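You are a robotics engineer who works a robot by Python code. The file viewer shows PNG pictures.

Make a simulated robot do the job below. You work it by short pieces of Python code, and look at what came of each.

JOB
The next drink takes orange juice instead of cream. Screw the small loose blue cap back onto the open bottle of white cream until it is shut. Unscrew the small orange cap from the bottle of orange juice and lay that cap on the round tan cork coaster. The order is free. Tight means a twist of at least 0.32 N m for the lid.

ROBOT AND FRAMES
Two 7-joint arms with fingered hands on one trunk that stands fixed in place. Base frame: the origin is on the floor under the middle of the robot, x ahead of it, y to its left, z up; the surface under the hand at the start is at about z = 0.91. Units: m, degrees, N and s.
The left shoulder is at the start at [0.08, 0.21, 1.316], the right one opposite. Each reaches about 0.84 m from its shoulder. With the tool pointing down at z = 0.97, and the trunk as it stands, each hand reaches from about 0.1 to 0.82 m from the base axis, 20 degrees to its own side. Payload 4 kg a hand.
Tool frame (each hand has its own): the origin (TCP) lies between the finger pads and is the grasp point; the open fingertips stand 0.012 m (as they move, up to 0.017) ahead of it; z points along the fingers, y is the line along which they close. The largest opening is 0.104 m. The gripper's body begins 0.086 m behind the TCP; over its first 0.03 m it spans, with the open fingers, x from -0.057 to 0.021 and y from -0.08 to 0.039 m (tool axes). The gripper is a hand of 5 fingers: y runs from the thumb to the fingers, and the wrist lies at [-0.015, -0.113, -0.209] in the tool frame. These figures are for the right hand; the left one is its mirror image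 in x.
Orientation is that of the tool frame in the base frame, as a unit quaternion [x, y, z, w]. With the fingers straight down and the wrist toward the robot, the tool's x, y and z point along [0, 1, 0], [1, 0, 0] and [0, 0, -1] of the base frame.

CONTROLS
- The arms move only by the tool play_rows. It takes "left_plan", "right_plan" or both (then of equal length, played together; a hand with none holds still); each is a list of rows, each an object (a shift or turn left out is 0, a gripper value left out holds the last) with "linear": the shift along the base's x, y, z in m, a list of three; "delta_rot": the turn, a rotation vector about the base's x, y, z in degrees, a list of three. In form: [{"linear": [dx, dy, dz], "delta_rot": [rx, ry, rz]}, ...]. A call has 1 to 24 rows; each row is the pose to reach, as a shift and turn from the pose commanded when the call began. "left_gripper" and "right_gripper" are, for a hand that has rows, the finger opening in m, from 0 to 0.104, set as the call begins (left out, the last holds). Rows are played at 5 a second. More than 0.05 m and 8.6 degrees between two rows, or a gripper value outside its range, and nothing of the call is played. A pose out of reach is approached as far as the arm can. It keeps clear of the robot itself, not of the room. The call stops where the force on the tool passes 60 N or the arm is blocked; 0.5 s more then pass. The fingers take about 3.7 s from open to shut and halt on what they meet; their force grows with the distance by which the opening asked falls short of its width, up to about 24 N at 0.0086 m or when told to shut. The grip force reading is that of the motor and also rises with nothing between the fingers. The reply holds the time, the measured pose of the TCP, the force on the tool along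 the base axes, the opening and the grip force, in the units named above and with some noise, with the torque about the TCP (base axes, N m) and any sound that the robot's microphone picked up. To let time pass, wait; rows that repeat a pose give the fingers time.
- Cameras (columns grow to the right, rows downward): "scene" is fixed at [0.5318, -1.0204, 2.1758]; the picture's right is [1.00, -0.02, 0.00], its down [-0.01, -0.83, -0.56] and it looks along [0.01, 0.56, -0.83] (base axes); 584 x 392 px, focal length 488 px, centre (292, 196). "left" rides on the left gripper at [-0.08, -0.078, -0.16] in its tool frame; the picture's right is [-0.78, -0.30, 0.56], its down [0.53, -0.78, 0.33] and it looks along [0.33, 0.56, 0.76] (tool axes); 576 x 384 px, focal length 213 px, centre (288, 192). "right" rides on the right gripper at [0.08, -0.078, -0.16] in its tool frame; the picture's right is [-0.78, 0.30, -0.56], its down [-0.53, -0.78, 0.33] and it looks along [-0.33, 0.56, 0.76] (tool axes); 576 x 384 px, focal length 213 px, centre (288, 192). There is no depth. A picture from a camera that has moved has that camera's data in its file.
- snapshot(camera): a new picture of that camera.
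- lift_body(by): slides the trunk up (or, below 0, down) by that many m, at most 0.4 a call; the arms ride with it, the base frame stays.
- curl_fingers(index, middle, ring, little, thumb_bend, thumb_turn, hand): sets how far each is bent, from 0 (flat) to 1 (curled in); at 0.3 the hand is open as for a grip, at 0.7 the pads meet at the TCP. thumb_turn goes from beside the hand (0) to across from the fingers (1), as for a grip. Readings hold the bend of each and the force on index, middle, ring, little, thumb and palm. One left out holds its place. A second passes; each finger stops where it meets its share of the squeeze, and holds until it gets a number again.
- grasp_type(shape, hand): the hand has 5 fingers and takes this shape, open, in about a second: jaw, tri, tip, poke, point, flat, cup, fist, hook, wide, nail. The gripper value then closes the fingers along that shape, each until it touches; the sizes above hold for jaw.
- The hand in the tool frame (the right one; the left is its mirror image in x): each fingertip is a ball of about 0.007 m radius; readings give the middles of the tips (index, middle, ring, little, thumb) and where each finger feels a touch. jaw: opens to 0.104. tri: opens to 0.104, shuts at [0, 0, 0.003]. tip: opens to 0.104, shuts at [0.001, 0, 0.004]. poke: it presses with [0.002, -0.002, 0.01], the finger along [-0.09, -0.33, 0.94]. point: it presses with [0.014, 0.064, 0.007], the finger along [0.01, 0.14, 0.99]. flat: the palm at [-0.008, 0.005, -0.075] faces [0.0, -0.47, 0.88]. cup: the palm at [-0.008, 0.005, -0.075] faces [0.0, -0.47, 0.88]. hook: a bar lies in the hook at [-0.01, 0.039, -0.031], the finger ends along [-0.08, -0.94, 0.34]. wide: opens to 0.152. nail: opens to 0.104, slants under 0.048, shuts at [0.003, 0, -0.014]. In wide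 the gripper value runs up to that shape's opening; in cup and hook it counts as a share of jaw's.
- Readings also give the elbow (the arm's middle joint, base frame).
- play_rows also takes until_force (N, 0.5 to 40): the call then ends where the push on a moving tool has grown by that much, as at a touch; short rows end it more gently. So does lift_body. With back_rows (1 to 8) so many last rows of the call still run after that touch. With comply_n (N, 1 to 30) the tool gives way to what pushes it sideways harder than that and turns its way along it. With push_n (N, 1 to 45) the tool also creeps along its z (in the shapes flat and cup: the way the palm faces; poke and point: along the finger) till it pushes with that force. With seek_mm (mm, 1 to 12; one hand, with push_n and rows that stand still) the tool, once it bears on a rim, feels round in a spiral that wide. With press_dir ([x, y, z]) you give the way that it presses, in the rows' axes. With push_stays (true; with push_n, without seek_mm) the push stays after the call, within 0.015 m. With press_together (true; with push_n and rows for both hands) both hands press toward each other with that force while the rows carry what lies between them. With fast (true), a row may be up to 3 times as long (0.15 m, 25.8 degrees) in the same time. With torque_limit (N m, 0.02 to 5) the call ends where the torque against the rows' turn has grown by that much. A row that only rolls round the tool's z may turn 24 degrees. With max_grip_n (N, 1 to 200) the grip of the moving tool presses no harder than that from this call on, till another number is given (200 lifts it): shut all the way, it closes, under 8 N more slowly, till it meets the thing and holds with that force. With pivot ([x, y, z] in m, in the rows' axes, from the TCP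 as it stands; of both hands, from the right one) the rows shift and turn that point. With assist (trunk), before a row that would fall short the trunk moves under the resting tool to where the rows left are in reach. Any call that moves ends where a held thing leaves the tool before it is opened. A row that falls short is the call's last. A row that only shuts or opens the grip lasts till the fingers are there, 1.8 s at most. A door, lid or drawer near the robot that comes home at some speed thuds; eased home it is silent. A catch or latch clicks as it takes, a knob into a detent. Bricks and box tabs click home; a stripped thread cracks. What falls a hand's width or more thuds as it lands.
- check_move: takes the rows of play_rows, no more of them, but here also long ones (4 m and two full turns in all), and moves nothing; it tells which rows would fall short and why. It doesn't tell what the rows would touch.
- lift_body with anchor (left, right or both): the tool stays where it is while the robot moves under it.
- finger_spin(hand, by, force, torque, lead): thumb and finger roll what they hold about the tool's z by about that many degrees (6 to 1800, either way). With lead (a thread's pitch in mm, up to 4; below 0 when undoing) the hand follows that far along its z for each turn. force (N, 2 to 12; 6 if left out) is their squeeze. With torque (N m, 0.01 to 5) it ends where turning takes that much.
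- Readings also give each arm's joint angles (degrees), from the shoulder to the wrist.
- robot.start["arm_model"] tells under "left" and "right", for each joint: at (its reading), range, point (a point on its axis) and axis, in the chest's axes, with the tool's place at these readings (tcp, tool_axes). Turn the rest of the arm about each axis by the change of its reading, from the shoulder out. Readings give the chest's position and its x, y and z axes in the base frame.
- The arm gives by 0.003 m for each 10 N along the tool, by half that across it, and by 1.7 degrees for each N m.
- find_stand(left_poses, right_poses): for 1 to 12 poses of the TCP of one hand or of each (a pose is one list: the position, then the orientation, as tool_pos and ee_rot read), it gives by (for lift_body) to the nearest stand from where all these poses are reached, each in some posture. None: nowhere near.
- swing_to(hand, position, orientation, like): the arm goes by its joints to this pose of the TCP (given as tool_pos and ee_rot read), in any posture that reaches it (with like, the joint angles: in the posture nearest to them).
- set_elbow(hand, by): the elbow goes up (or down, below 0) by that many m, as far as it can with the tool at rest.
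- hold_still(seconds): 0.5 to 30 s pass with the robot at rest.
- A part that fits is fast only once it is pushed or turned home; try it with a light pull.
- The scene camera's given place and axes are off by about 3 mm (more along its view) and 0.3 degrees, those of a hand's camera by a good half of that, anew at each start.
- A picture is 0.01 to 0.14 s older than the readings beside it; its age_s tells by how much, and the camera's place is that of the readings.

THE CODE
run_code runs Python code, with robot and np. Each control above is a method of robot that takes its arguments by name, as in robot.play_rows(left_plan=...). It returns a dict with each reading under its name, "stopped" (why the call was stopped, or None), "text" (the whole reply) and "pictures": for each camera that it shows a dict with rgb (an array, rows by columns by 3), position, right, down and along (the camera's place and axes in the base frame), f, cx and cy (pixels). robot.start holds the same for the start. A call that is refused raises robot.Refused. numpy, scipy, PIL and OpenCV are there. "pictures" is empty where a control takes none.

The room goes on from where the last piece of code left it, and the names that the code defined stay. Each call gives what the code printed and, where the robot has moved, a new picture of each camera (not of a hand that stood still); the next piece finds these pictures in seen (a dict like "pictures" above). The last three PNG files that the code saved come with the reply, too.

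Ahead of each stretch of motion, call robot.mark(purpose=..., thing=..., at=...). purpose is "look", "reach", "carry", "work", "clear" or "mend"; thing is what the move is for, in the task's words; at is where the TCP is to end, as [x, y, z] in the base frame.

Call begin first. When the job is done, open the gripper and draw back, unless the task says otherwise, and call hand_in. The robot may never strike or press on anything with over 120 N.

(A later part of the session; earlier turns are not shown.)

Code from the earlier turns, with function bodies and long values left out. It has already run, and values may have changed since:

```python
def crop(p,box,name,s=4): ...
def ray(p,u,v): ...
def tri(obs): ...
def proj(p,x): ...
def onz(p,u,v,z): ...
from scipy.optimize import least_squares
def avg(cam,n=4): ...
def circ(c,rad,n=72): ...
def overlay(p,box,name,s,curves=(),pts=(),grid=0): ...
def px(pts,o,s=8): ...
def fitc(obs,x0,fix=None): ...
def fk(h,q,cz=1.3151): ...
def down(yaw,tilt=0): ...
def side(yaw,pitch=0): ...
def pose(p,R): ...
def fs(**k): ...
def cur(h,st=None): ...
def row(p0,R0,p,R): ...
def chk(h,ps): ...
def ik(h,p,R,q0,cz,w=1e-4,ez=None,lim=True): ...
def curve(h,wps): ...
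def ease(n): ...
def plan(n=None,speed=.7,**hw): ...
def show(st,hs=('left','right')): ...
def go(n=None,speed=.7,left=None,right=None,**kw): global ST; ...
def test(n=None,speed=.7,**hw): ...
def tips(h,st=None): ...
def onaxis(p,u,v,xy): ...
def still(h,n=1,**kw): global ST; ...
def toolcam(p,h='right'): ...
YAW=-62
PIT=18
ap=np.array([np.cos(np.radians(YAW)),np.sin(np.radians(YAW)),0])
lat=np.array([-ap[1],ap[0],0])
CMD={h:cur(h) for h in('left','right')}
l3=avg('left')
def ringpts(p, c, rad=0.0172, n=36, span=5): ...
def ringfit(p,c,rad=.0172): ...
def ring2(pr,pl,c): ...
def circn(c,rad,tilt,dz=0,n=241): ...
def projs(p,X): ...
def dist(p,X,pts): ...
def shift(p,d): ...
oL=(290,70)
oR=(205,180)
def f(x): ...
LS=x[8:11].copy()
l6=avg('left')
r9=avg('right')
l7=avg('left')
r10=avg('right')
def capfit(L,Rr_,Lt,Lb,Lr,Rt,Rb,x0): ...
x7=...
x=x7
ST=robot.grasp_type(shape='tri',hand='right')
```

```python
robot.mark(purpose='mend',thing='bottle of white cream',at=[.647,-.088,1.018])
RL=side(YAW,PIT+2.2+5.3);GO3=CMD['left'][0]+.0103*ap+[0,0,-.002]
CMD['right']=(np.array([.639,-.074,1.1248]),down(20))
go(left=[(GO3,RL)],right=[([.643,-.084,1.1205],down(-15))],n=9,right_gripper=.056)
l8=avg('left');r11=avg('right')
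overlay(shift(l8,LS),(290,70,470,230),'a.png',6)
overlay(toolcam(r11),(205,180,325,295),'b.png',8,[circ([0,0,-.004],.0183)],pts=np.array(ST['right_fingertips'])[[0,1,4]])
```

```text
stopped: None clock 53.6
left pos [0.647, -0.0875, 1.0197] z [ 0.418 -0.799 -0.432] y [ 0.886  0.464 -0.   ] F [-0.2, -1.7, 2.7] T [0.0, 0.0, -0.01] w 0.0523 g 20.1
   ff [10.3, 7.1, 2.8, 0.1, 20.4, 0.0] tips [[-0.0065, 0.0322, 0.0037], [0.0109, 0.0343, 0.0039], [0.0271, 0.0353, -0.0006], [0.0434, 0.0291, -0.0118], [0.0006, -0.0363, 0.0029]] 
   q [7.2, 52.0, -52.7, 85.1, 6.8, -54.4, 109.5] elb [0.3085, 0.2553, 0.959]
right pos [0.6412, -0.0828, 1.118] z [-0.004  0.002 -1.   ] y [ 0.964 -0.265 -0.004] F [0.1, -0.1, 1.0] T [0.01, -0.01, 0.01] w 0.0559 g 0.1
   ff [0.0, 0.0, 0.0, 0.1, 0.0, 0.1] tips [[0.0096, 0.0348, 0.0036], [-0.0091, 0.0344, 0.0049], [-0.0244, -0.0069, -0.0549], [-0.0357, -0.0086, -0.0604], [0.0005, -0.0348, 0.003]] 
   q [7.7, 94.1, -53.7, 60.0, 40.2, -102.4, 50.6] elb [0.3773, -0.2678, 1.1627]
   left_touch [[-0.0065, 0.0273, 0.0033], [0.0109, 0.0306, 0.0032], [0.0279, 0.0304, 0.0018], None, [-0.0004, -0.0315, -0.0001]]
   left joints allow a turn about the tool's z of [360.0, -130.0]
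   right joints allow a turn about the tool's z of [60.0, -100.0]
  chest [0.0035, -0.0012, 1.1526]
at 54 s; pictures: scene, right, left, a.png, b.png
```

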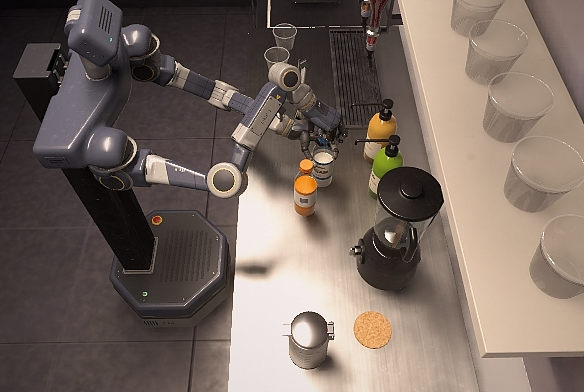

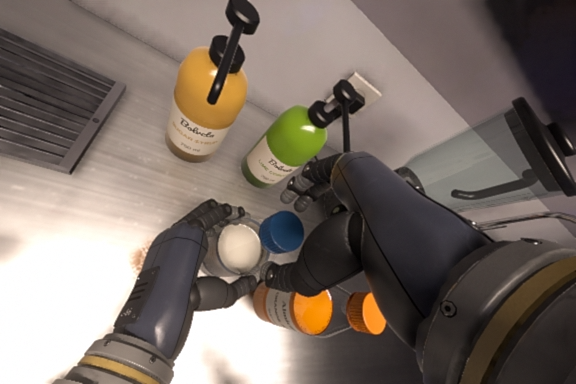

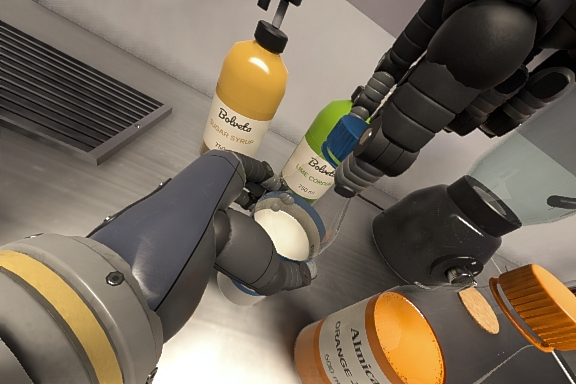

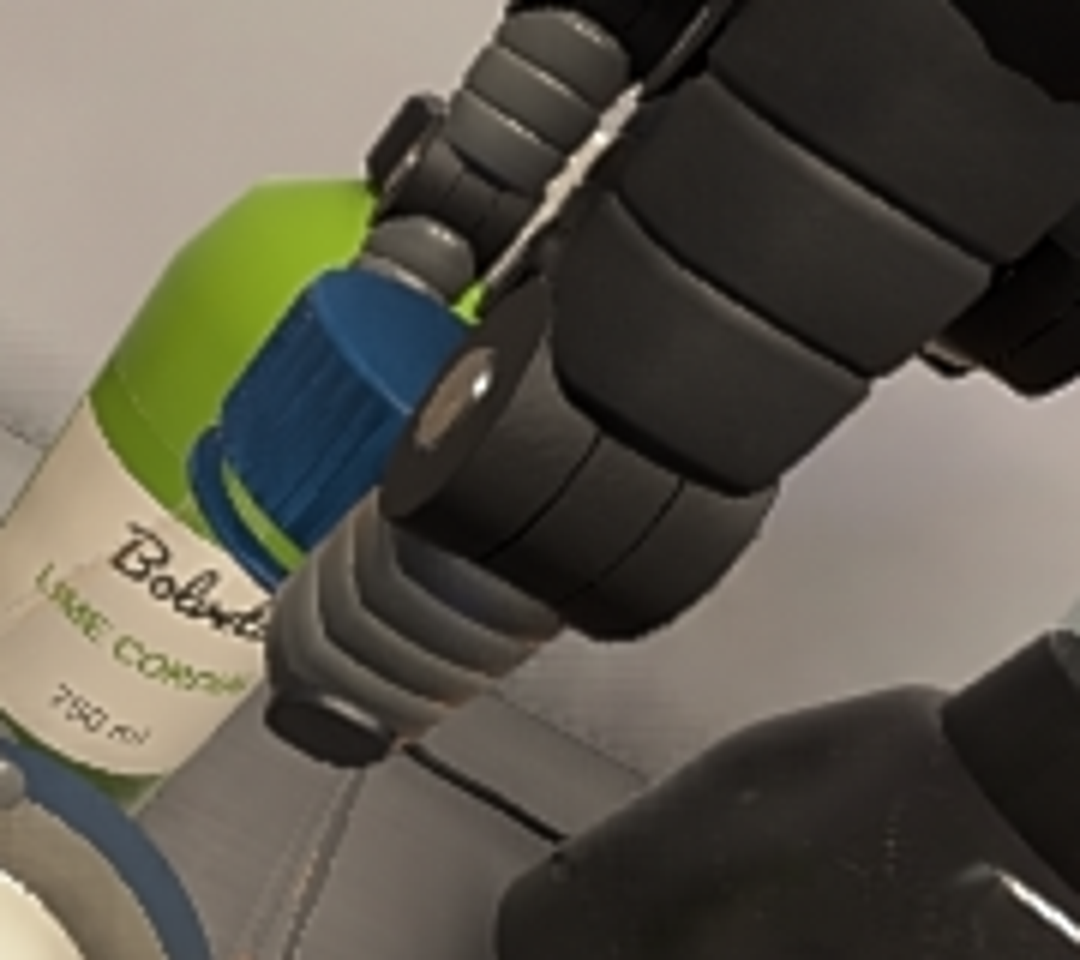

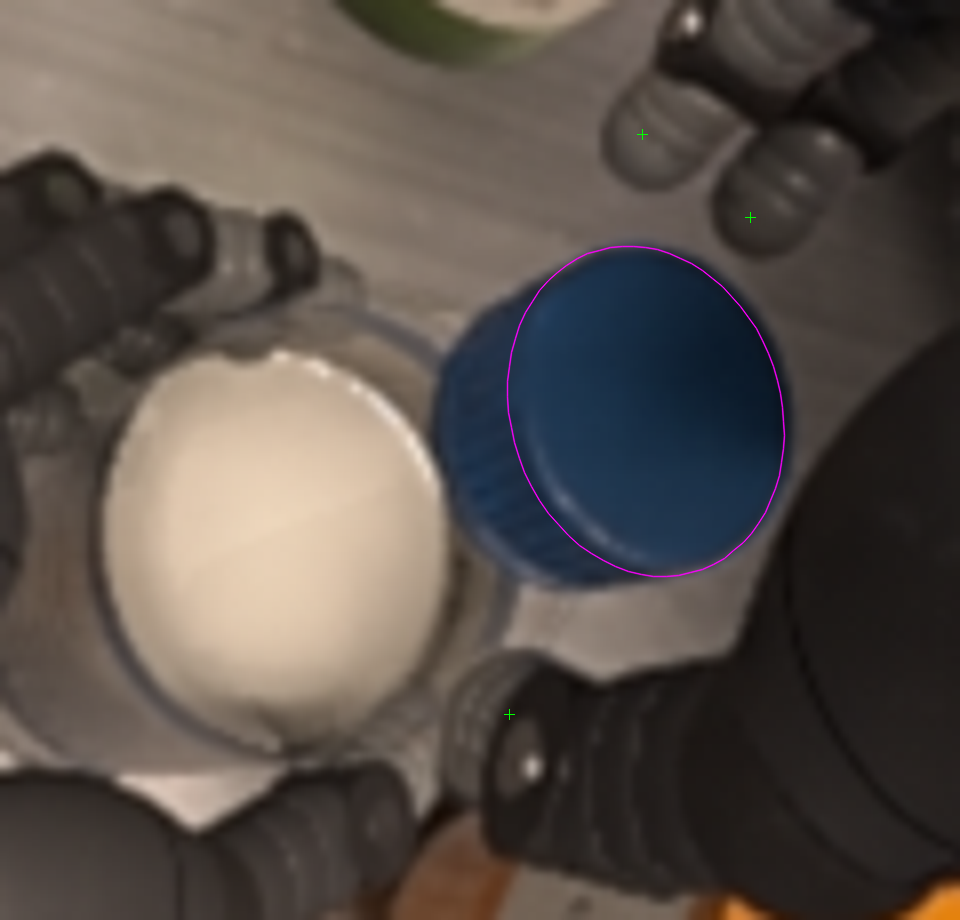

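```python
robot.mark(purpose='work',thing='small loose blue cap',at=[.642,-.083,1.119])
still('right',1,right_gripper=0.0,max_grip_n=24);show(ST,['left'])
if min(np.array(ST['right_finger forces'])[[0,1,4]])>3:
    ST=robot.play_rows(right_plan=[{'delta_rot':[0,0,-1.5*(i+1)]} for i in range(24)],torque_limit=.42);show(ST)
l9=avg('left');r12=avg('right')
crop(l9,(200,70,470,320),'a.png',4)
overlay(toolcam(r12),(205,180,325,295),'b.png',8,[circ([0,0,-.004],.0183)],pts=np.array(ST['right_fingertips'])[[0,1,4]])
```

```text
stopped: None clock 55.5
right pos [0.6411, -0.0824, 1.1177] z [-0.002  0.003 -1.   ] y [ 0.965 -0.261 -0.003] F [-0.9, 0.5, 0.7] T [0.0, 0.0, 0.1] w 0.025 g 24.7
   ff [11.7, 10.4, 0.1, 0.0, 22.1, 0.0] tips [[0.0089, 0.02, 0.0041], [-0.0107, 0.019, 0.0029], [-0.0255, -0.0074, -0.0604], [-0.0355, -0.0077, -0.0665], [-0.0012, -0.0216, 0.0035]] 
   q [7.8, 94.1, -53.7, 60.1, 40.3, -102.4, 50.4] elb [0.3786, -0.2655, 1.1598]
   left_mean force [0.02, -1.49, 3.12]
   left_touch [[-0.0051, 0.0283, 0.0031], [0.0101, 0.0309, 0.0032], [0.0269, 0.0297, 0.0012], None, [0.0002, -0.0333, -0.0005]]
   right_mean force [0.03, -0.01, 0.17]
   right_touch [[0.0058, 0.0174, 0.0042], [-0.0097, 0.0151, 0.0029], None, None, [0.0005, -0.0179, 0.0034]]
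   right joints allow a turn about the tool's z of [60.0, -100.0]
  chest [0.0036, -0.0012, 1.1525]
stopped: None clock 55.5
left pos [0.647, -0.0876, 1.0196] z [ 0.416 -0.801 -0.431] y [ 0.887  0.461 -0.   ] F [-0.2, -2.2, 2.3] T [-0.02, -0.02, -0.1] w 0.0516 g 20.3
   ff [10.4, 7.1, 2.9, 0.1, 19.8, 0.0] tips [[-0.0074, 0.0318, 0.0043], [0.0109, 0.0343, 0.0039], [0.0271, 0.0353, -0.0006], [0.0434, 0.0291, -0.0118], [0.0006, -0.0363, 0.0029]] 
   q [7.3, 52.1, -52.7, 85.0, 7.0, -54.3, 109.4] elb [0.3085, 0.2553, 0.959]
   left_mean force [0.02, -1.49, 3.12]
   left_touch [[-0.0051, 0.0283, 0.0031], [0.0101, 0.0309, 0.0032], [0.0269, 0.0297, 0.0012], None, [0.0002, -0.0333, -0.0005]]
   right_mean force [0.03, -0.01, 0.17]
   right_touch [[0.0058, 0.0174, 0.0042], [-0.0097, 0.0151, 0.0029], None, None, [0.0005, -0.0179, 0.0034]]
   right joints allow a turn about the tool's z of [60.0, -100.0]
  chest [0.0036, -0.0012, 1.1525]
stopped: None clock 63.0
left pos [0.6469, -0.088, 1.0199] z [ 0.415 -0.802 -0.43 ] y [0.889 0.458 0.003] F [0.0, -1.7, 4.0] T [0.06, -0.18, -0.47] w 0.0516 g 20.7
   ff [10.4, 6.6, 2.3, 0.5, 18.4, 0.1] tips [[-0.0064, 0.0319, 0.0046], [0.0109, 0.0343, 0.0039], [0.0278, 0.0347, -0.0004], [0.0425, 0.0299, -0.0125], [0.0006, -0.0363, 0.0029]] 
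   q [7.4, 52.1, -52.9, 85.1, 7.2, -53.8, 108.9] elb [0.3085, 0.2553, 0.959]
right pos [0.642, -0.0819, 1.1197] z [-0.001 -0.003 -1.   ] y [ 0.638 -0.77   0.001] F [0.9, 1.4, -0.7] T [0.04, 0.02, 0.49] w 0.0232 g 23.8
   ff [14.1, 10.8, 0.0, 0.0, 23.0, 0.0] tips [[0.01, 0.018, 0.0039], [-0.0107, 0.019, 0.0032], [-0.0263, -0.0053, -0.0663], [-0.0368, -0.0049, -0.0708], [-0.0021, -0.0218, 0.0029]] 
   q [-4.8, 98.9, -58.8, 41.5, 30.4, -114.1, 76.3] elb [0.3778, -0.2028, 1.1902]
   left_touch [[-0.0055, 0.029, 0.0031], [0.0107, 0.0297, 0.003], [0.0281, 0.0301, 0.0012], [0.0414, 0.0247, -0.0091], [-0.0002, -0.0328, 0.0022]]
   right_touch [[0.0075, 0.0142, 0.004], [-0.0077, 0.0156, 0.0044], None, None, [-0.0019, -0.0167, 0.0037]]
   right joints allow a turn about the tool's z of [20.0, -140.0]
  chest [0.0035, -0.0004, 1.1519]
at 63 s; pictures: scene, right, a.png, b.png
```

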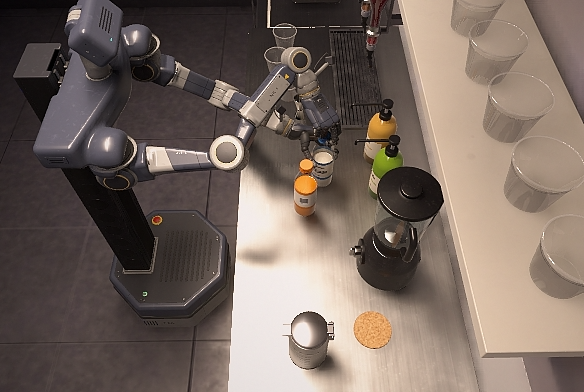

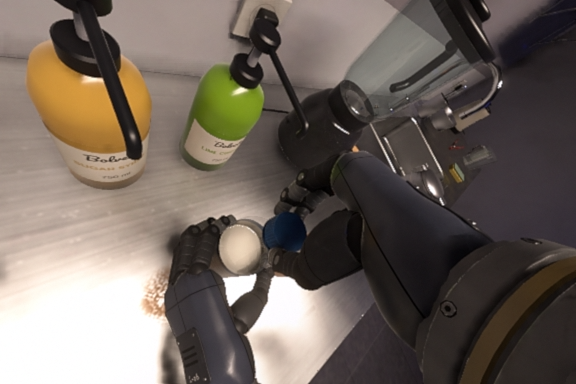

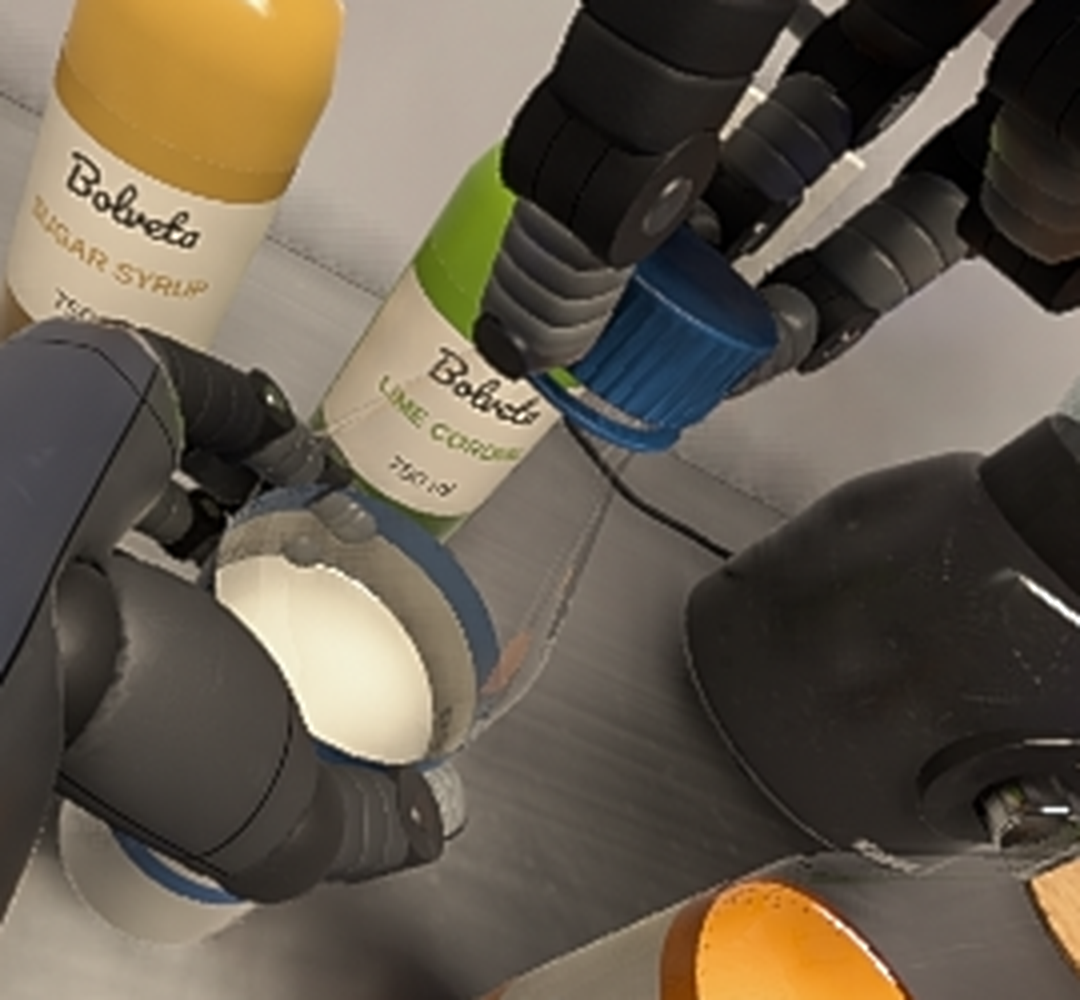

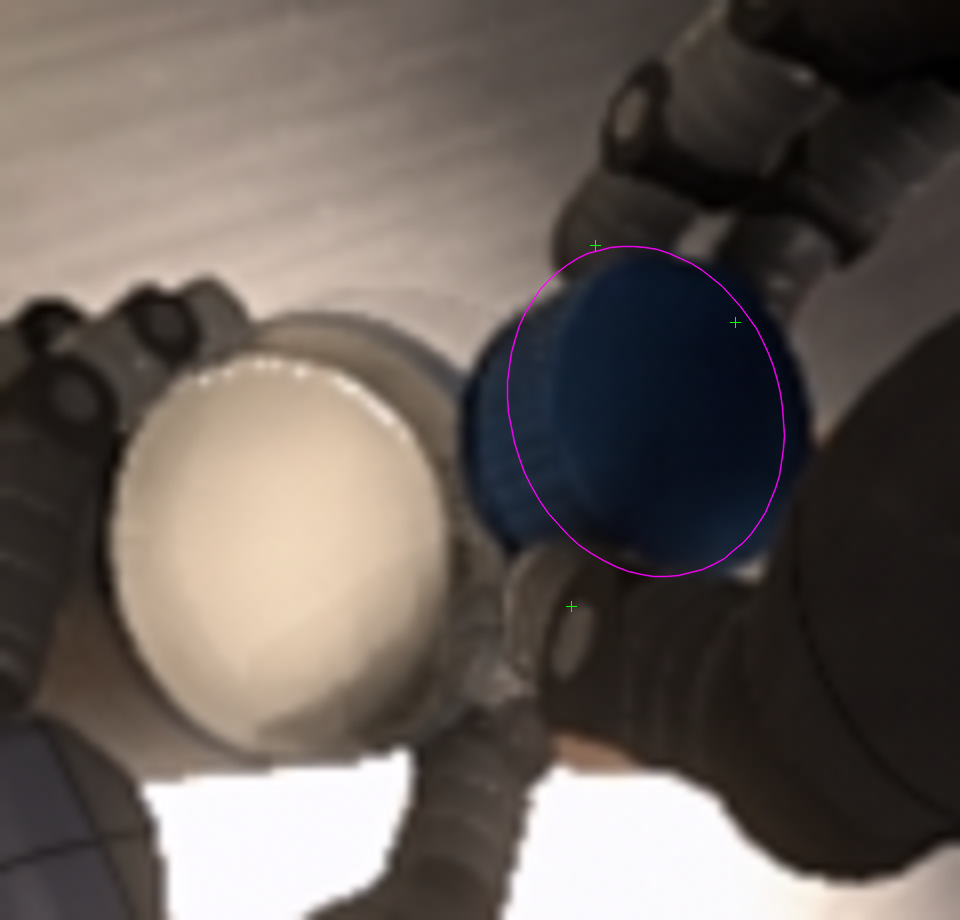

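```python
robot.mark(purpose='clear',thing='small loose blue cap',at=[.642,-.085,1.16])
still('right',1,right_gripper=.052)
CMD['right']=(cur('right')[0],down(-51))
OJ=np.array([.5845,-.1905])
robot.mark(purpose='reach',thing='small orange cap',at=[*OJ,1.12])
W=[([.640,-.086,1.15],down(-50)),([.615,-.135,1.162],down(-48)),([*OJ,1.15],down(-45))]
pl,tr=plan(right=W,n=10);t=robot.check_move(**pl)['text'];print(t)
if t.startswith('every'): go(right=W,n=10)
l10=avg('left');r13=avg('right')
crop(l10,(290,70,470,230),'a.png',6)
crop(l10,(456,240,576,370),'c.png',8)
overlay(r13,(180,100,325,295),'b.png',6,[circ([*OJ,1.125],.0183)],pts=tips('right')[[0,1,4]])
```

```text
stopped: None clock 64.5
right pos [0.6418, -0.0832, 1.1201] z [-0.001 -0.004 -1.   ] y [ 0.628 -0.778  0.003] F [0.3, 0.1, -0.4] T [-0.01, -0.01, 0.01] w 0.0516 g 0.1
   ff [0.0, 0.0, 0.0, 0.0, 0.0, 0.0] tips [[0.0085, 0.0334, 0.0048], [-0.0078, 0.0328, 0.0041], [-0.0244, -0.007, -0.0565], [-0.0376, -0.008, -0.0644], [0.0005, -0.0338, 0.0031]] 
   q [-5.1, 99.1, -58.9, 40.9, 30.2, -114.3, 76.7] elb [0.377, -0.2008, 1.1864]
   left_mean force [-0.01, -0.56, 2.9]
   left_touch [[-0.0055, 0.0277, 0.0034], [0.0109, 0.0301, 0.0034], [0.0277, 0.0297, 0.0013], None, [-0.0017, -0.0313, 0.0012]]
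   right_mean force [0.3, 0.56, -1.09]
   right joints allow a turn about the tool's z of [20.0, -140.0]
  chest [0.0031, -0.0006, 1.1519]
every row is in reach
right fingertips at the last pose, as now bent (base frame): [[0.614, -0.207, 1.145], [0.602, -0.219, 1.145], [0.562, -0.203, 1.205], [0.553, -0.211, 1.213], [0.561, -0.166, 1.146]]
stopped: None clock 66.9
right pos [0.5839, -0.1903, 1.149] z [ 0.006  0.002 -1.   ] y [ 0.703 -0.711  0.002] F [-0.1, 0.0, 0.4] T [0.01, 0.02, -0.04] w 0.0516 g 0.1
   ff [0.0, 0.1, 0.0, 0.1, 0.1, 0.0] tips [[0.0085, 0.0334, 0.0048], [-0.0078, 0.0328, 0.0041], [-0.0252, -0.007, -0.0551], [-0.0361, -0.0081, -0.0622], [0.0005, -0.0338, 0.0031]] 
   q [24.5, 107.6, -69.0, 70.5, 59.8, -113.6, 79.7] elb [0.3331, -0.3456, 1.2375]
   left_touch [[-0.0062, 0.0269, 0.0026], [0.0114, 0.0296, 0.003], [0.0265, 0.0299, 0.0001], None, [-0.0009, -0.0324, -0.0004]]
   right joints allow a turn about the tool's z of [10.0, -140.0]
  chest [0.0032, -0.0006, 1.1509]
at 67 s; pictures: scene, right, a.png, c.png, b.png
```

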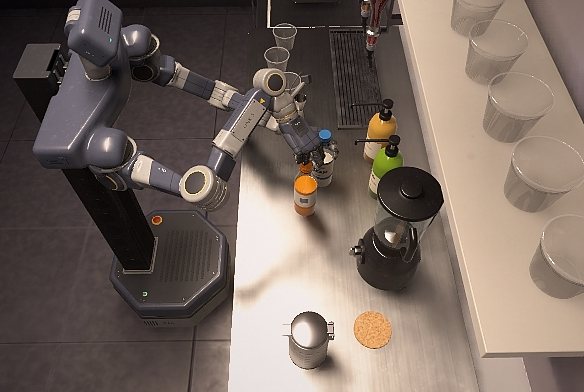

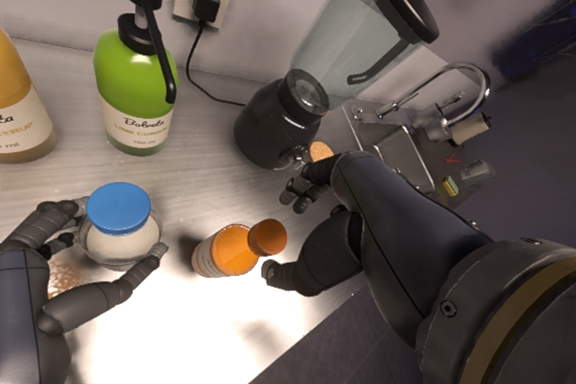

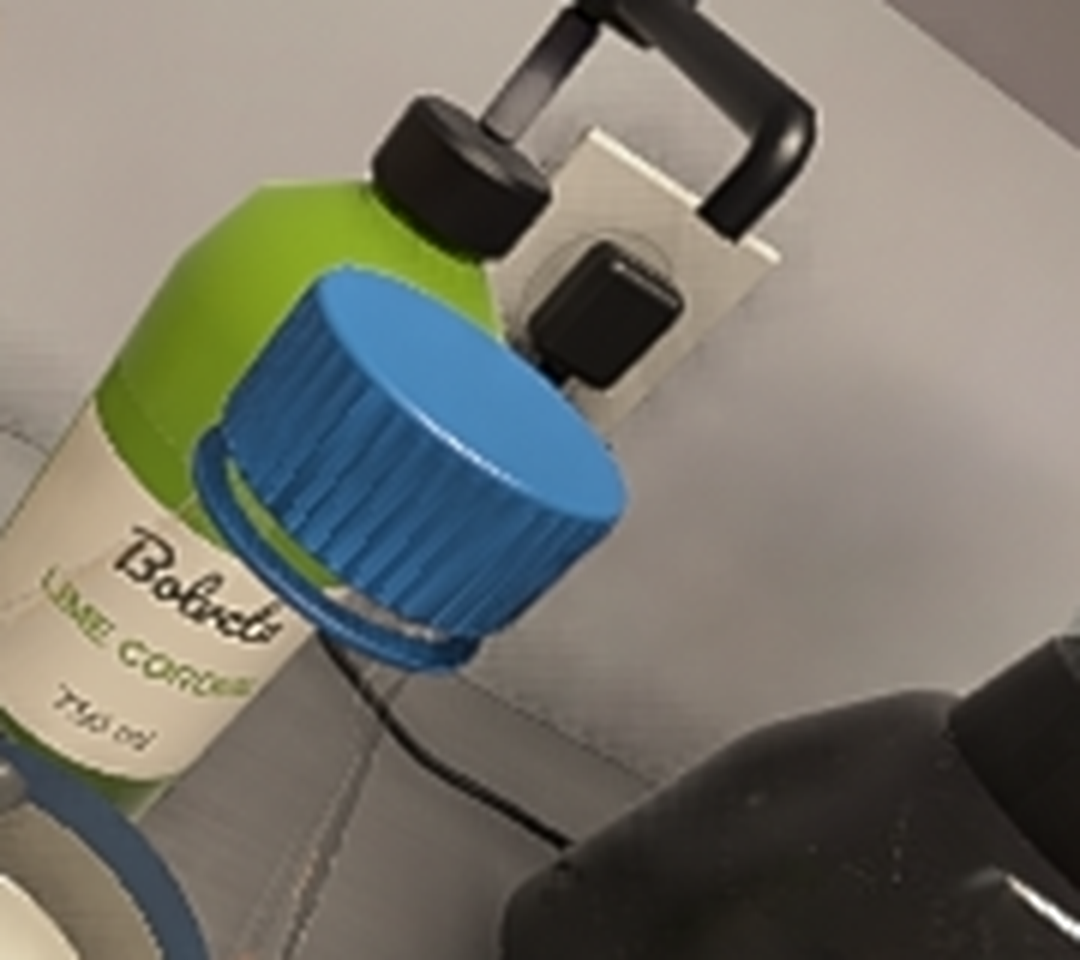

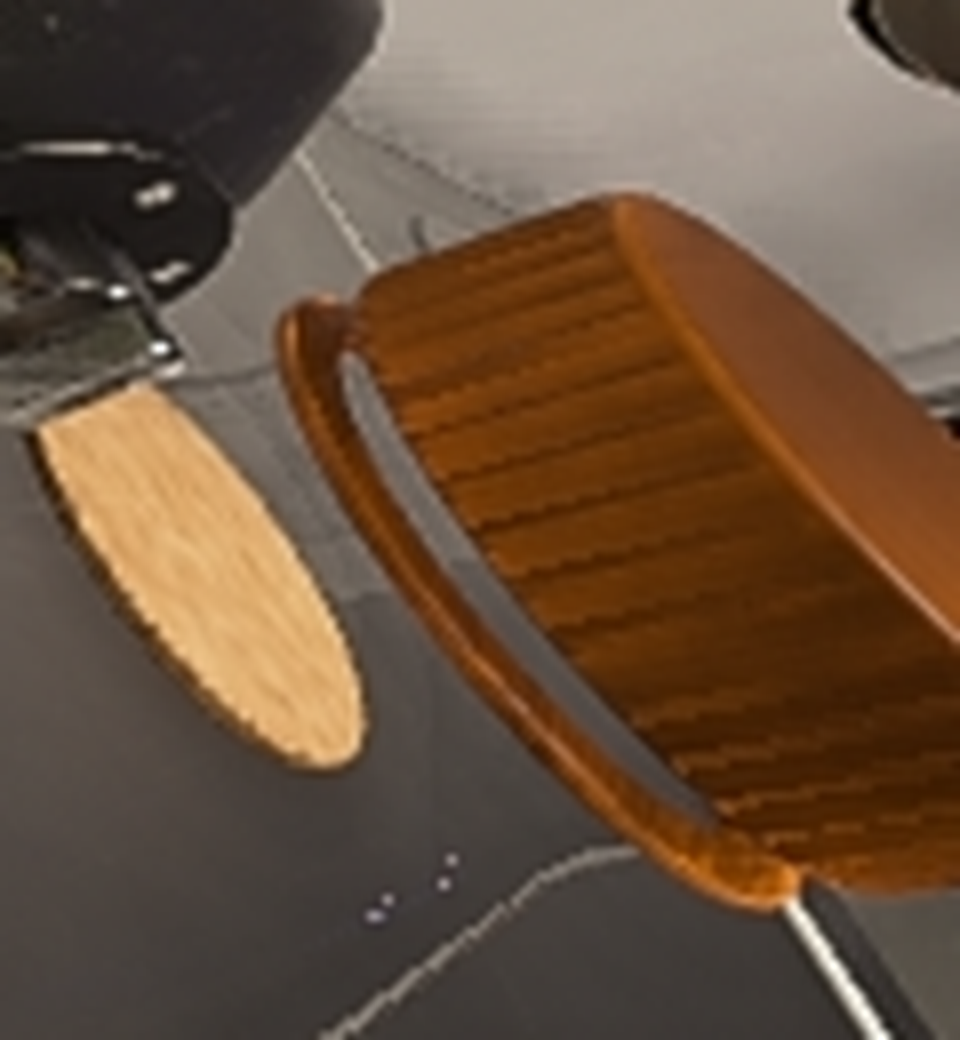

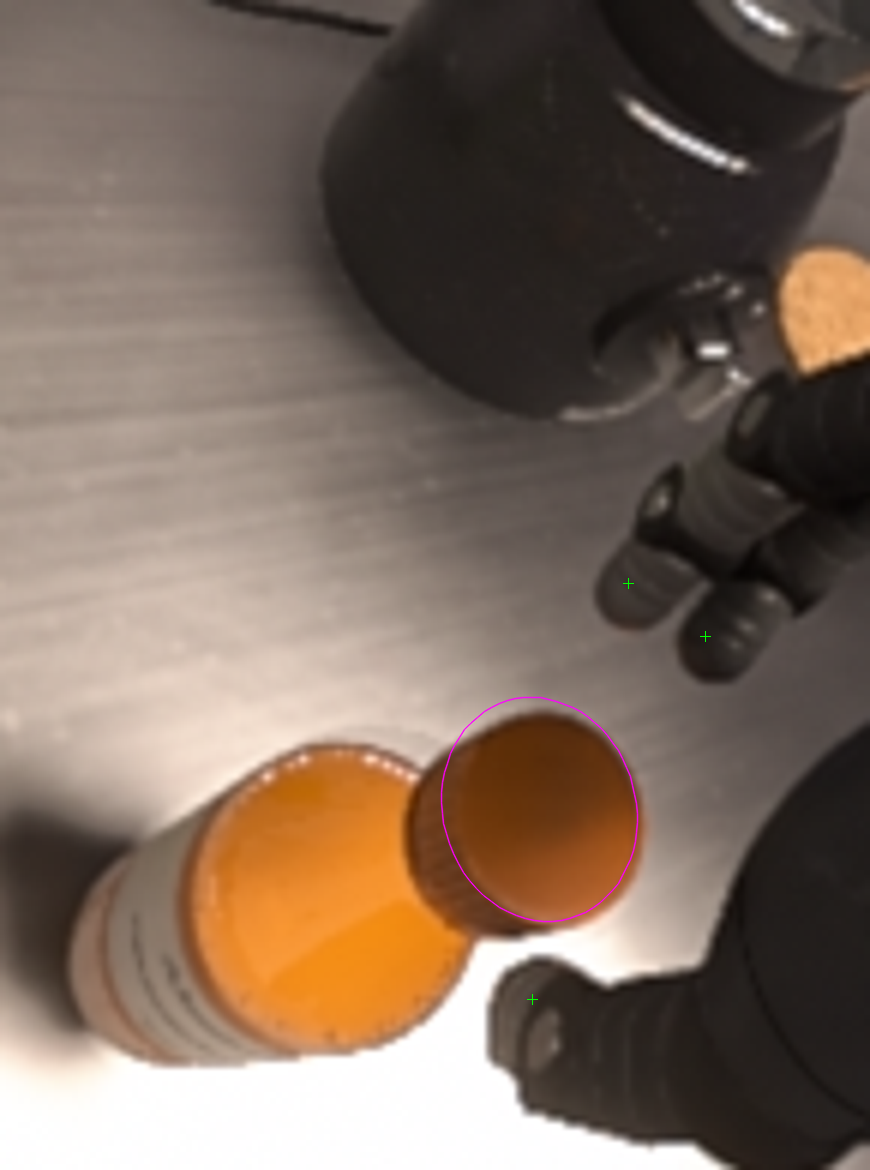

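```python
z0=CMD['left'][0][2];print(CMD['left'][0])
GB=np.array([.714,-.1665,z0+.0008])
W=[([.649,-.091,z0+.006],RL),([.672,-.125,z0+.008],RL),([.697,-.158,z0+.007],RL),([.712,-.166,z0+.005],RL),(GB,RL)]
pl,tr=plan(left=W,n=13);t=robot.check_move(**pl)['text'];print(t)
if t.startswith('every'):
    robot.mark(purpose='carry',thing='bottle of white cream',at=GB.tolist())
    go(left=W,n=13);show(ST,['right'])
r14=avg('right');l11=avg('left')
overlay(r14,(60,40,340,300),'a.png',4,[circ([.712,-.163,1.125],.0183),circ([.712,-.163,1.03],.0335),circ([.712,-.163,.909],.031)])
```

```text
[ 0.64718291 -0.0885091   1.0173    ]
every row is in reach
left fingertips at the last pose, as now bent (base frame): [[0.743, -0.158, 1.023], [0.743, -0.15, 1.007], [0.739, -0.14, 0.995], [0.725, -0.127, 0.985], [0.682, -0.187, 1.019]]
stopped: None clock 69.6
left pos [0.7129, -0.1673, 1.0207] z [ 0.425 -0.797 -0.429] y [ 0.882  0.47  -0.   ] F [0.0, 0.1, -2.0] T [0.03, -0.02, -0.03] w 0.0523 g 20.1
   ff [10.4, 5.8, 2.5, 0.1, 18.5, 0.0] tips [[-0.0054, 0.032, 0.0043], [0.0109, 0.0343, 0.0039], [0.028, 0.0353, 0.0001], [0.0432, 0.0292, -0.0116], [-0.0004, -0.0373, 0.0029]] 
   q [-9.4, 64.2, -48.9, 56.4, 5.4, -44.0, 114.5] elb [0.3431, 0.1852, 1.0085]
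   left_touch [[-0.0047, 0.0275, 0.0026], [0.0118, 0.031, 0.0032], [0.0266, 0.0297, 0.0014], None, [-0.0003, -0.0319, 0.0003]]
   left joints allow a turn about the tool's z of [100.0, -80.0]
  chest [0.0037, -0.0016, 1.1534]
stopped: None clock 69.6
right pos [0.5842, -0.1904, 1.1488] z [ 0.006  0.    -1.   ] y [ 0.703 -0.711  0.004] F [0.5, -0.4, -0.1] T [-0.01, -0.01, -0.05] w 0.0516 g 0.0
   ff [0.1, 0.1, 0.0, 0.0, 0.0, 0.0] tips [[0.0085, 0.0334, 0.0048], [-0.0078, 0.0328, 0.0041], [-0.0252, -0.007, -0.0551], [-0.0361, -0.0081, -0.0622], [0.0005, -0.0338, 0.0031]] 
   q [24.4, 107.6, -69.0, 70.7, 59.8, -113.7, 79.8] elb [0.3331, -0.3456, 1.2375]
   left_touch [[-0.0047, 0.0275, 0.0026], [0.0118, 0.031, 0.0032], [0.0266, 0.0297, 0.0014], None, [-0.0003, -0.0319, 0.0003]]
   left joints allow a turn about the tool's z of [100.0, -80.0]
  chest [0.0037, -0.0016, 1.1534]
at 70 s; pictures: scene, left, a.png
```

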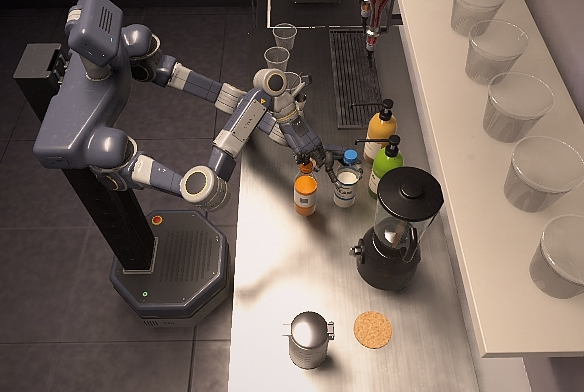

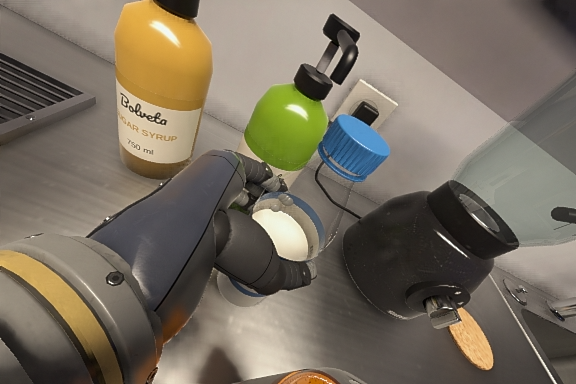

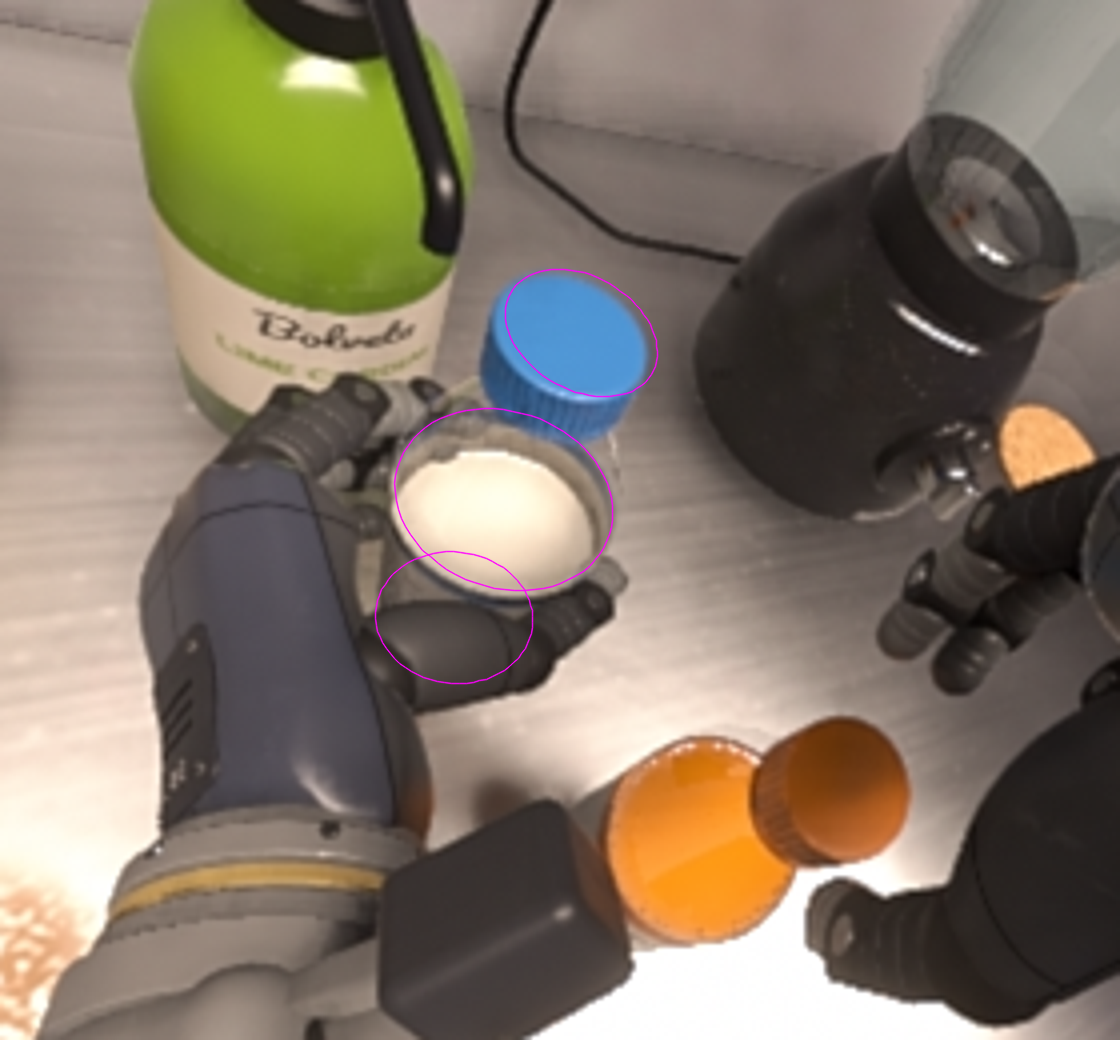

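```python
pts=px([(452,800),(470,745),(535,712),(600,735),(635,785),(645,835),(625,895),(560,928),(495,905),(462,860)],(180,100),6)
c,e=fitc([(toolcam(r13),pts)],[0,0,.025,.0183],{2:.025});print(c,e)
p,R=cur('right');OJ=(p+R.apply(c[:3]-[.0005,.001,0]))[:2];print('OJ',OJ,fitc([(r13,pts)],[.584,-.19,1.124,.0183],{2:1.124}))
robot.mark(purpose='clear',thing='bottle of white cream',at=(GB-.1*ap).tolist())
go(left=[(GB+[0,0,-.001],RL)],n=1)
still('left',1,left_gripper=.088)
PO=14;RO=side(YAW,PO);GJ=np.r_[OJ,1.022]+.005*ap
W=[(GB-.05*ap+[0,0,.003],side(YAW,23)),(GB-.098*ap-.012*lat+[0,0,.006],side(YAW,20)),(GJ-.078*ap+.06*lat+[0,0,.004],side(YAW,17)),(GJ-.062*ap+.006*lat+[0,0,.002],side(YAW,15)),(GJ-.035*ap,RO),(GJ,RO)]
pl,tr=plan(left=W,n=17);t=robot.check_move(**pl)['text'];print(t)
T=np.array(ST['left_fingertips'])
for p,R in tr['left']:
    w=p+R.apply(T);print(p.round(3),[round(float(np.linalg.norm(w[:,:2]-c,axis=1).min()-.0335-.008),3) for c in(OJ,[.711,-.163])])
```

```text
[-0.0015  0.0011  0.025   0.0181] 0.27
OJ [ 0.58300566 -0.19186633] (array([ 0.5823, -0.192 ,  1.124 ,  0.0181]), 0.25)
stopped: None clock 70.0
left pos [0.713, -0.1676, 1.0203] z [ 0.426 -0.798 -0.427] y [0.883 0.47  0.001] F [-0.3, -0.3, 0.7] T [0.02, -0.09, -0.01] w 0.0523 g 19.8
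   ff [10.5, 5.9, 2.6, 0.0, 18.5, 0.1] tips [[-0.0065, 0.0315, 0.0043], [0.0109, 0.0343, 0.0039], [0.028, 0.0353, 0.0001], [0.0432, 0.0292, -0.0116], [-0.0013, -0.037, 0.0029]] 
   q [-9.5, 64.1, -48.9, 56.2, 5.2, -43.8, 114.6] elb [0.3431, 0.1824, 1.0085]
   left_touch [[-0.0048, 0.0277, 0.0016], [0.0123, 0.0294, 0.003], [0.0271, 0.0297, 0.0006], None, [0.0005, -0.0317, 0.0002]]
   left joints allow a turn about the tool's z of [100.0, -80.0]
  chest [0.0033, -0.0016, 1.1535]
stopped: None clock 72.3
left pos [0.7138, -0.1668, 1.0207] z [ 0.422 -0.796 -0.433] y [ 0.883  0.469 -0.002] F [-1.2, 1.0, 0.3] T [0.01, 0.0, 0.0] w 0.0857 g 0.1
   ff [0.1, 0.0, 0.0, 0.0, 0.0, 0.1] tips [[-0.0061, 0.0503, 0.004], [0.0112, 0.0514, 0.0042], [0.0289, 0.0504, 0.0001], [0.0427, 0.05, -0.0147], [-0.0004, -0.0517, 0.0025]] 
   q [-9.6, 64.3, -48.8, 56.0, 5.5, -43.9, 114.4] elb [0.3439, 0.1818, 1.0124]
   left_mean force [0.08, -0.12, -0.39]
   right_mean force [-0.26, 0.07, -0.28]
   left joints allow a turn about the tool's z of [100.0, -80.0]
  chest [0.0033, -0.0015, 1.1534]
every row is in reach
left fingertips at the last pose, as now bent (base frame): [[0.631, -0.178, 1.028], [0.63, -0.174, 1.011], [0.626, -0.167, 0.996], [0.617, -0.151, 0.985], [0.54, -0.223, 1.022]]
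[ 0.713 -0.163  1.017] [0.044, 0.009]
[ 0.708 -0.153  1.018] [0.04, 0.009]
[ 0.701 -0.139  1.02 ] [0.037, 0.013]
[ 0.691 -0.123  1.021] [0.035, 0.023]
[ 0.679 -0.105  1.022] [0.038, 0.037]
[ 0.666 -0.089  1.024] [0.044, 0.051]
[ 0.65  -0.086  1.024] [0.041, 0.055]
[ 0.63  -0.09   1.025] [0.034, 0.056]
[ 0.61  -0.096  1.026] [0.03, 0.06]
[ 0.592 -0.104  1.026] [0.029, 0.064]
[ 0.574 -0.117  1.025] [0.03, 0.069]
[ 0.562 -0.134  1.024] [0.031, 0.071]
[ 0.564 -0.152  1.023] [0.023, 0.063]
[ 0.571 -0.17   1.022] [0.012, 0.053]
[ 0.578 -0.184  1.022] [0.008, 0.045]
[ 0.583 -0.193  1.022] [0.009, 0.04]
[ 0.585 -0.196  1.022] [0.009, 0.039]
at 72 s; pictures: scene, left
```

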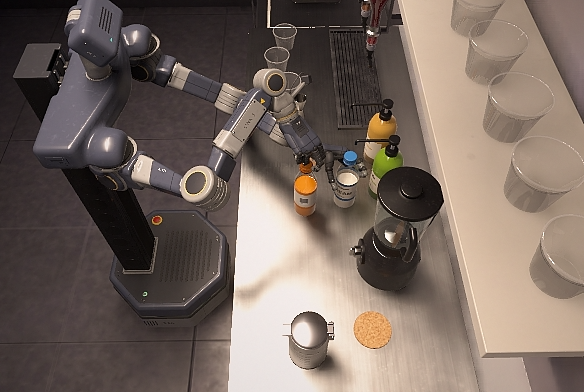

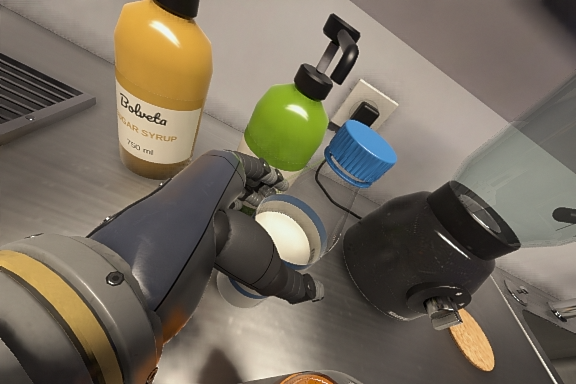

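```python
robot.mark(purpose='reach',thing='bottle of orange juice',at=GJ.tolist())
go(left=W,n=17,left_gripper=.094)
if not ST['stopped'] and max(ST['left_finger forces'])<.6:
    still('left',1,left_gripper=0.0,max_grip_n=22)
l12=avg('left');r15=avg('right')
overlay(shift(l12,LS),(200,50,470,320),'a.png',4,[circ([*OJ,1.123],.0183),circ([*OJ,.909],.0335)])
overlay(toolcam(r15),(180,170,325,295),'b.png',7,[circ(c[:3],.0181)],pts=np.array(ST['right_fingertips'])[[0,1,4]])
```

```text
stopped: None clock 76.1
left pos [0.5852, -0.1964, 1.024] z [ 0.455 -0.857 -0.243] y [0.884 0.468 0.004] F [0.0, 0.3, -0.8] T [-0.01, 0.01, 0.0] w 0.0923 g 0.0
   ff [0.1, 0.0, 0.1, 0.0, 0.1, 0.0] tips [[-0.0064, 0.0534, 0.0044], [0.0122, 0.0542, 0.0035], [0.0278, 0.0548, 0.0001], [0.0421, 0.0528, -0.0168], [0.0009, -0.0545, 0.0035]] 
   q [-10.9, 45.5, -49.7, 83.4, -19.2, -52.6, 131.9] elb [0.2836, 0.1846, 0.9372]
   left joints allow a turn about the tool's z of [50.0, -190.0]
  chest [0.0037, 0.0004, 1.1518]
stopped: None clock 78.0
left pos [0.5854, -0.1969, 1.0239] z [ 0.456 -0.856 -0.244] y [0.883 0.469 0.006] F [1.0, 0.4, -0.6] T [0.05, -0.12, -0.04] w 0.0547 g 21.8
   ff [11.8, 6.7, 2.8, 1.3, 20.9, 0.0] tips [[-0.0061, 0.037, 0.0036], [0.0104, 0.038, 0.004], [0.0281, 0.0391, 0.0003], [0.0426, 0.035, -0.0132], [-0.0004, -0.0345, 0.0029]] 
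   q [-11.0, 45.5, -49.7, 83.4, -19.3, -52.6, 131.9] elb [0.2836, 0.1846, 0.9372]
   left_mean force [0.16, -0.02, 0.0]
   left_touch [[-0.0067, 0.0329, 0.003], [0.0104, 0.0329, 0.0047], [0.028, 0.0339, 0.0004], [0.0421, 0.0313, -0.0108], [0.0002, -0.0303, -0.001]]
   right_mean force [-0.02, 0.04, 0.14]
   left joints allow a turn about the tool's z of [50.0, -190.0]
  chest [0.0039, 0.0003, 1.1518]
at 78 s; pictures: scene, left, a.png, b.png
```

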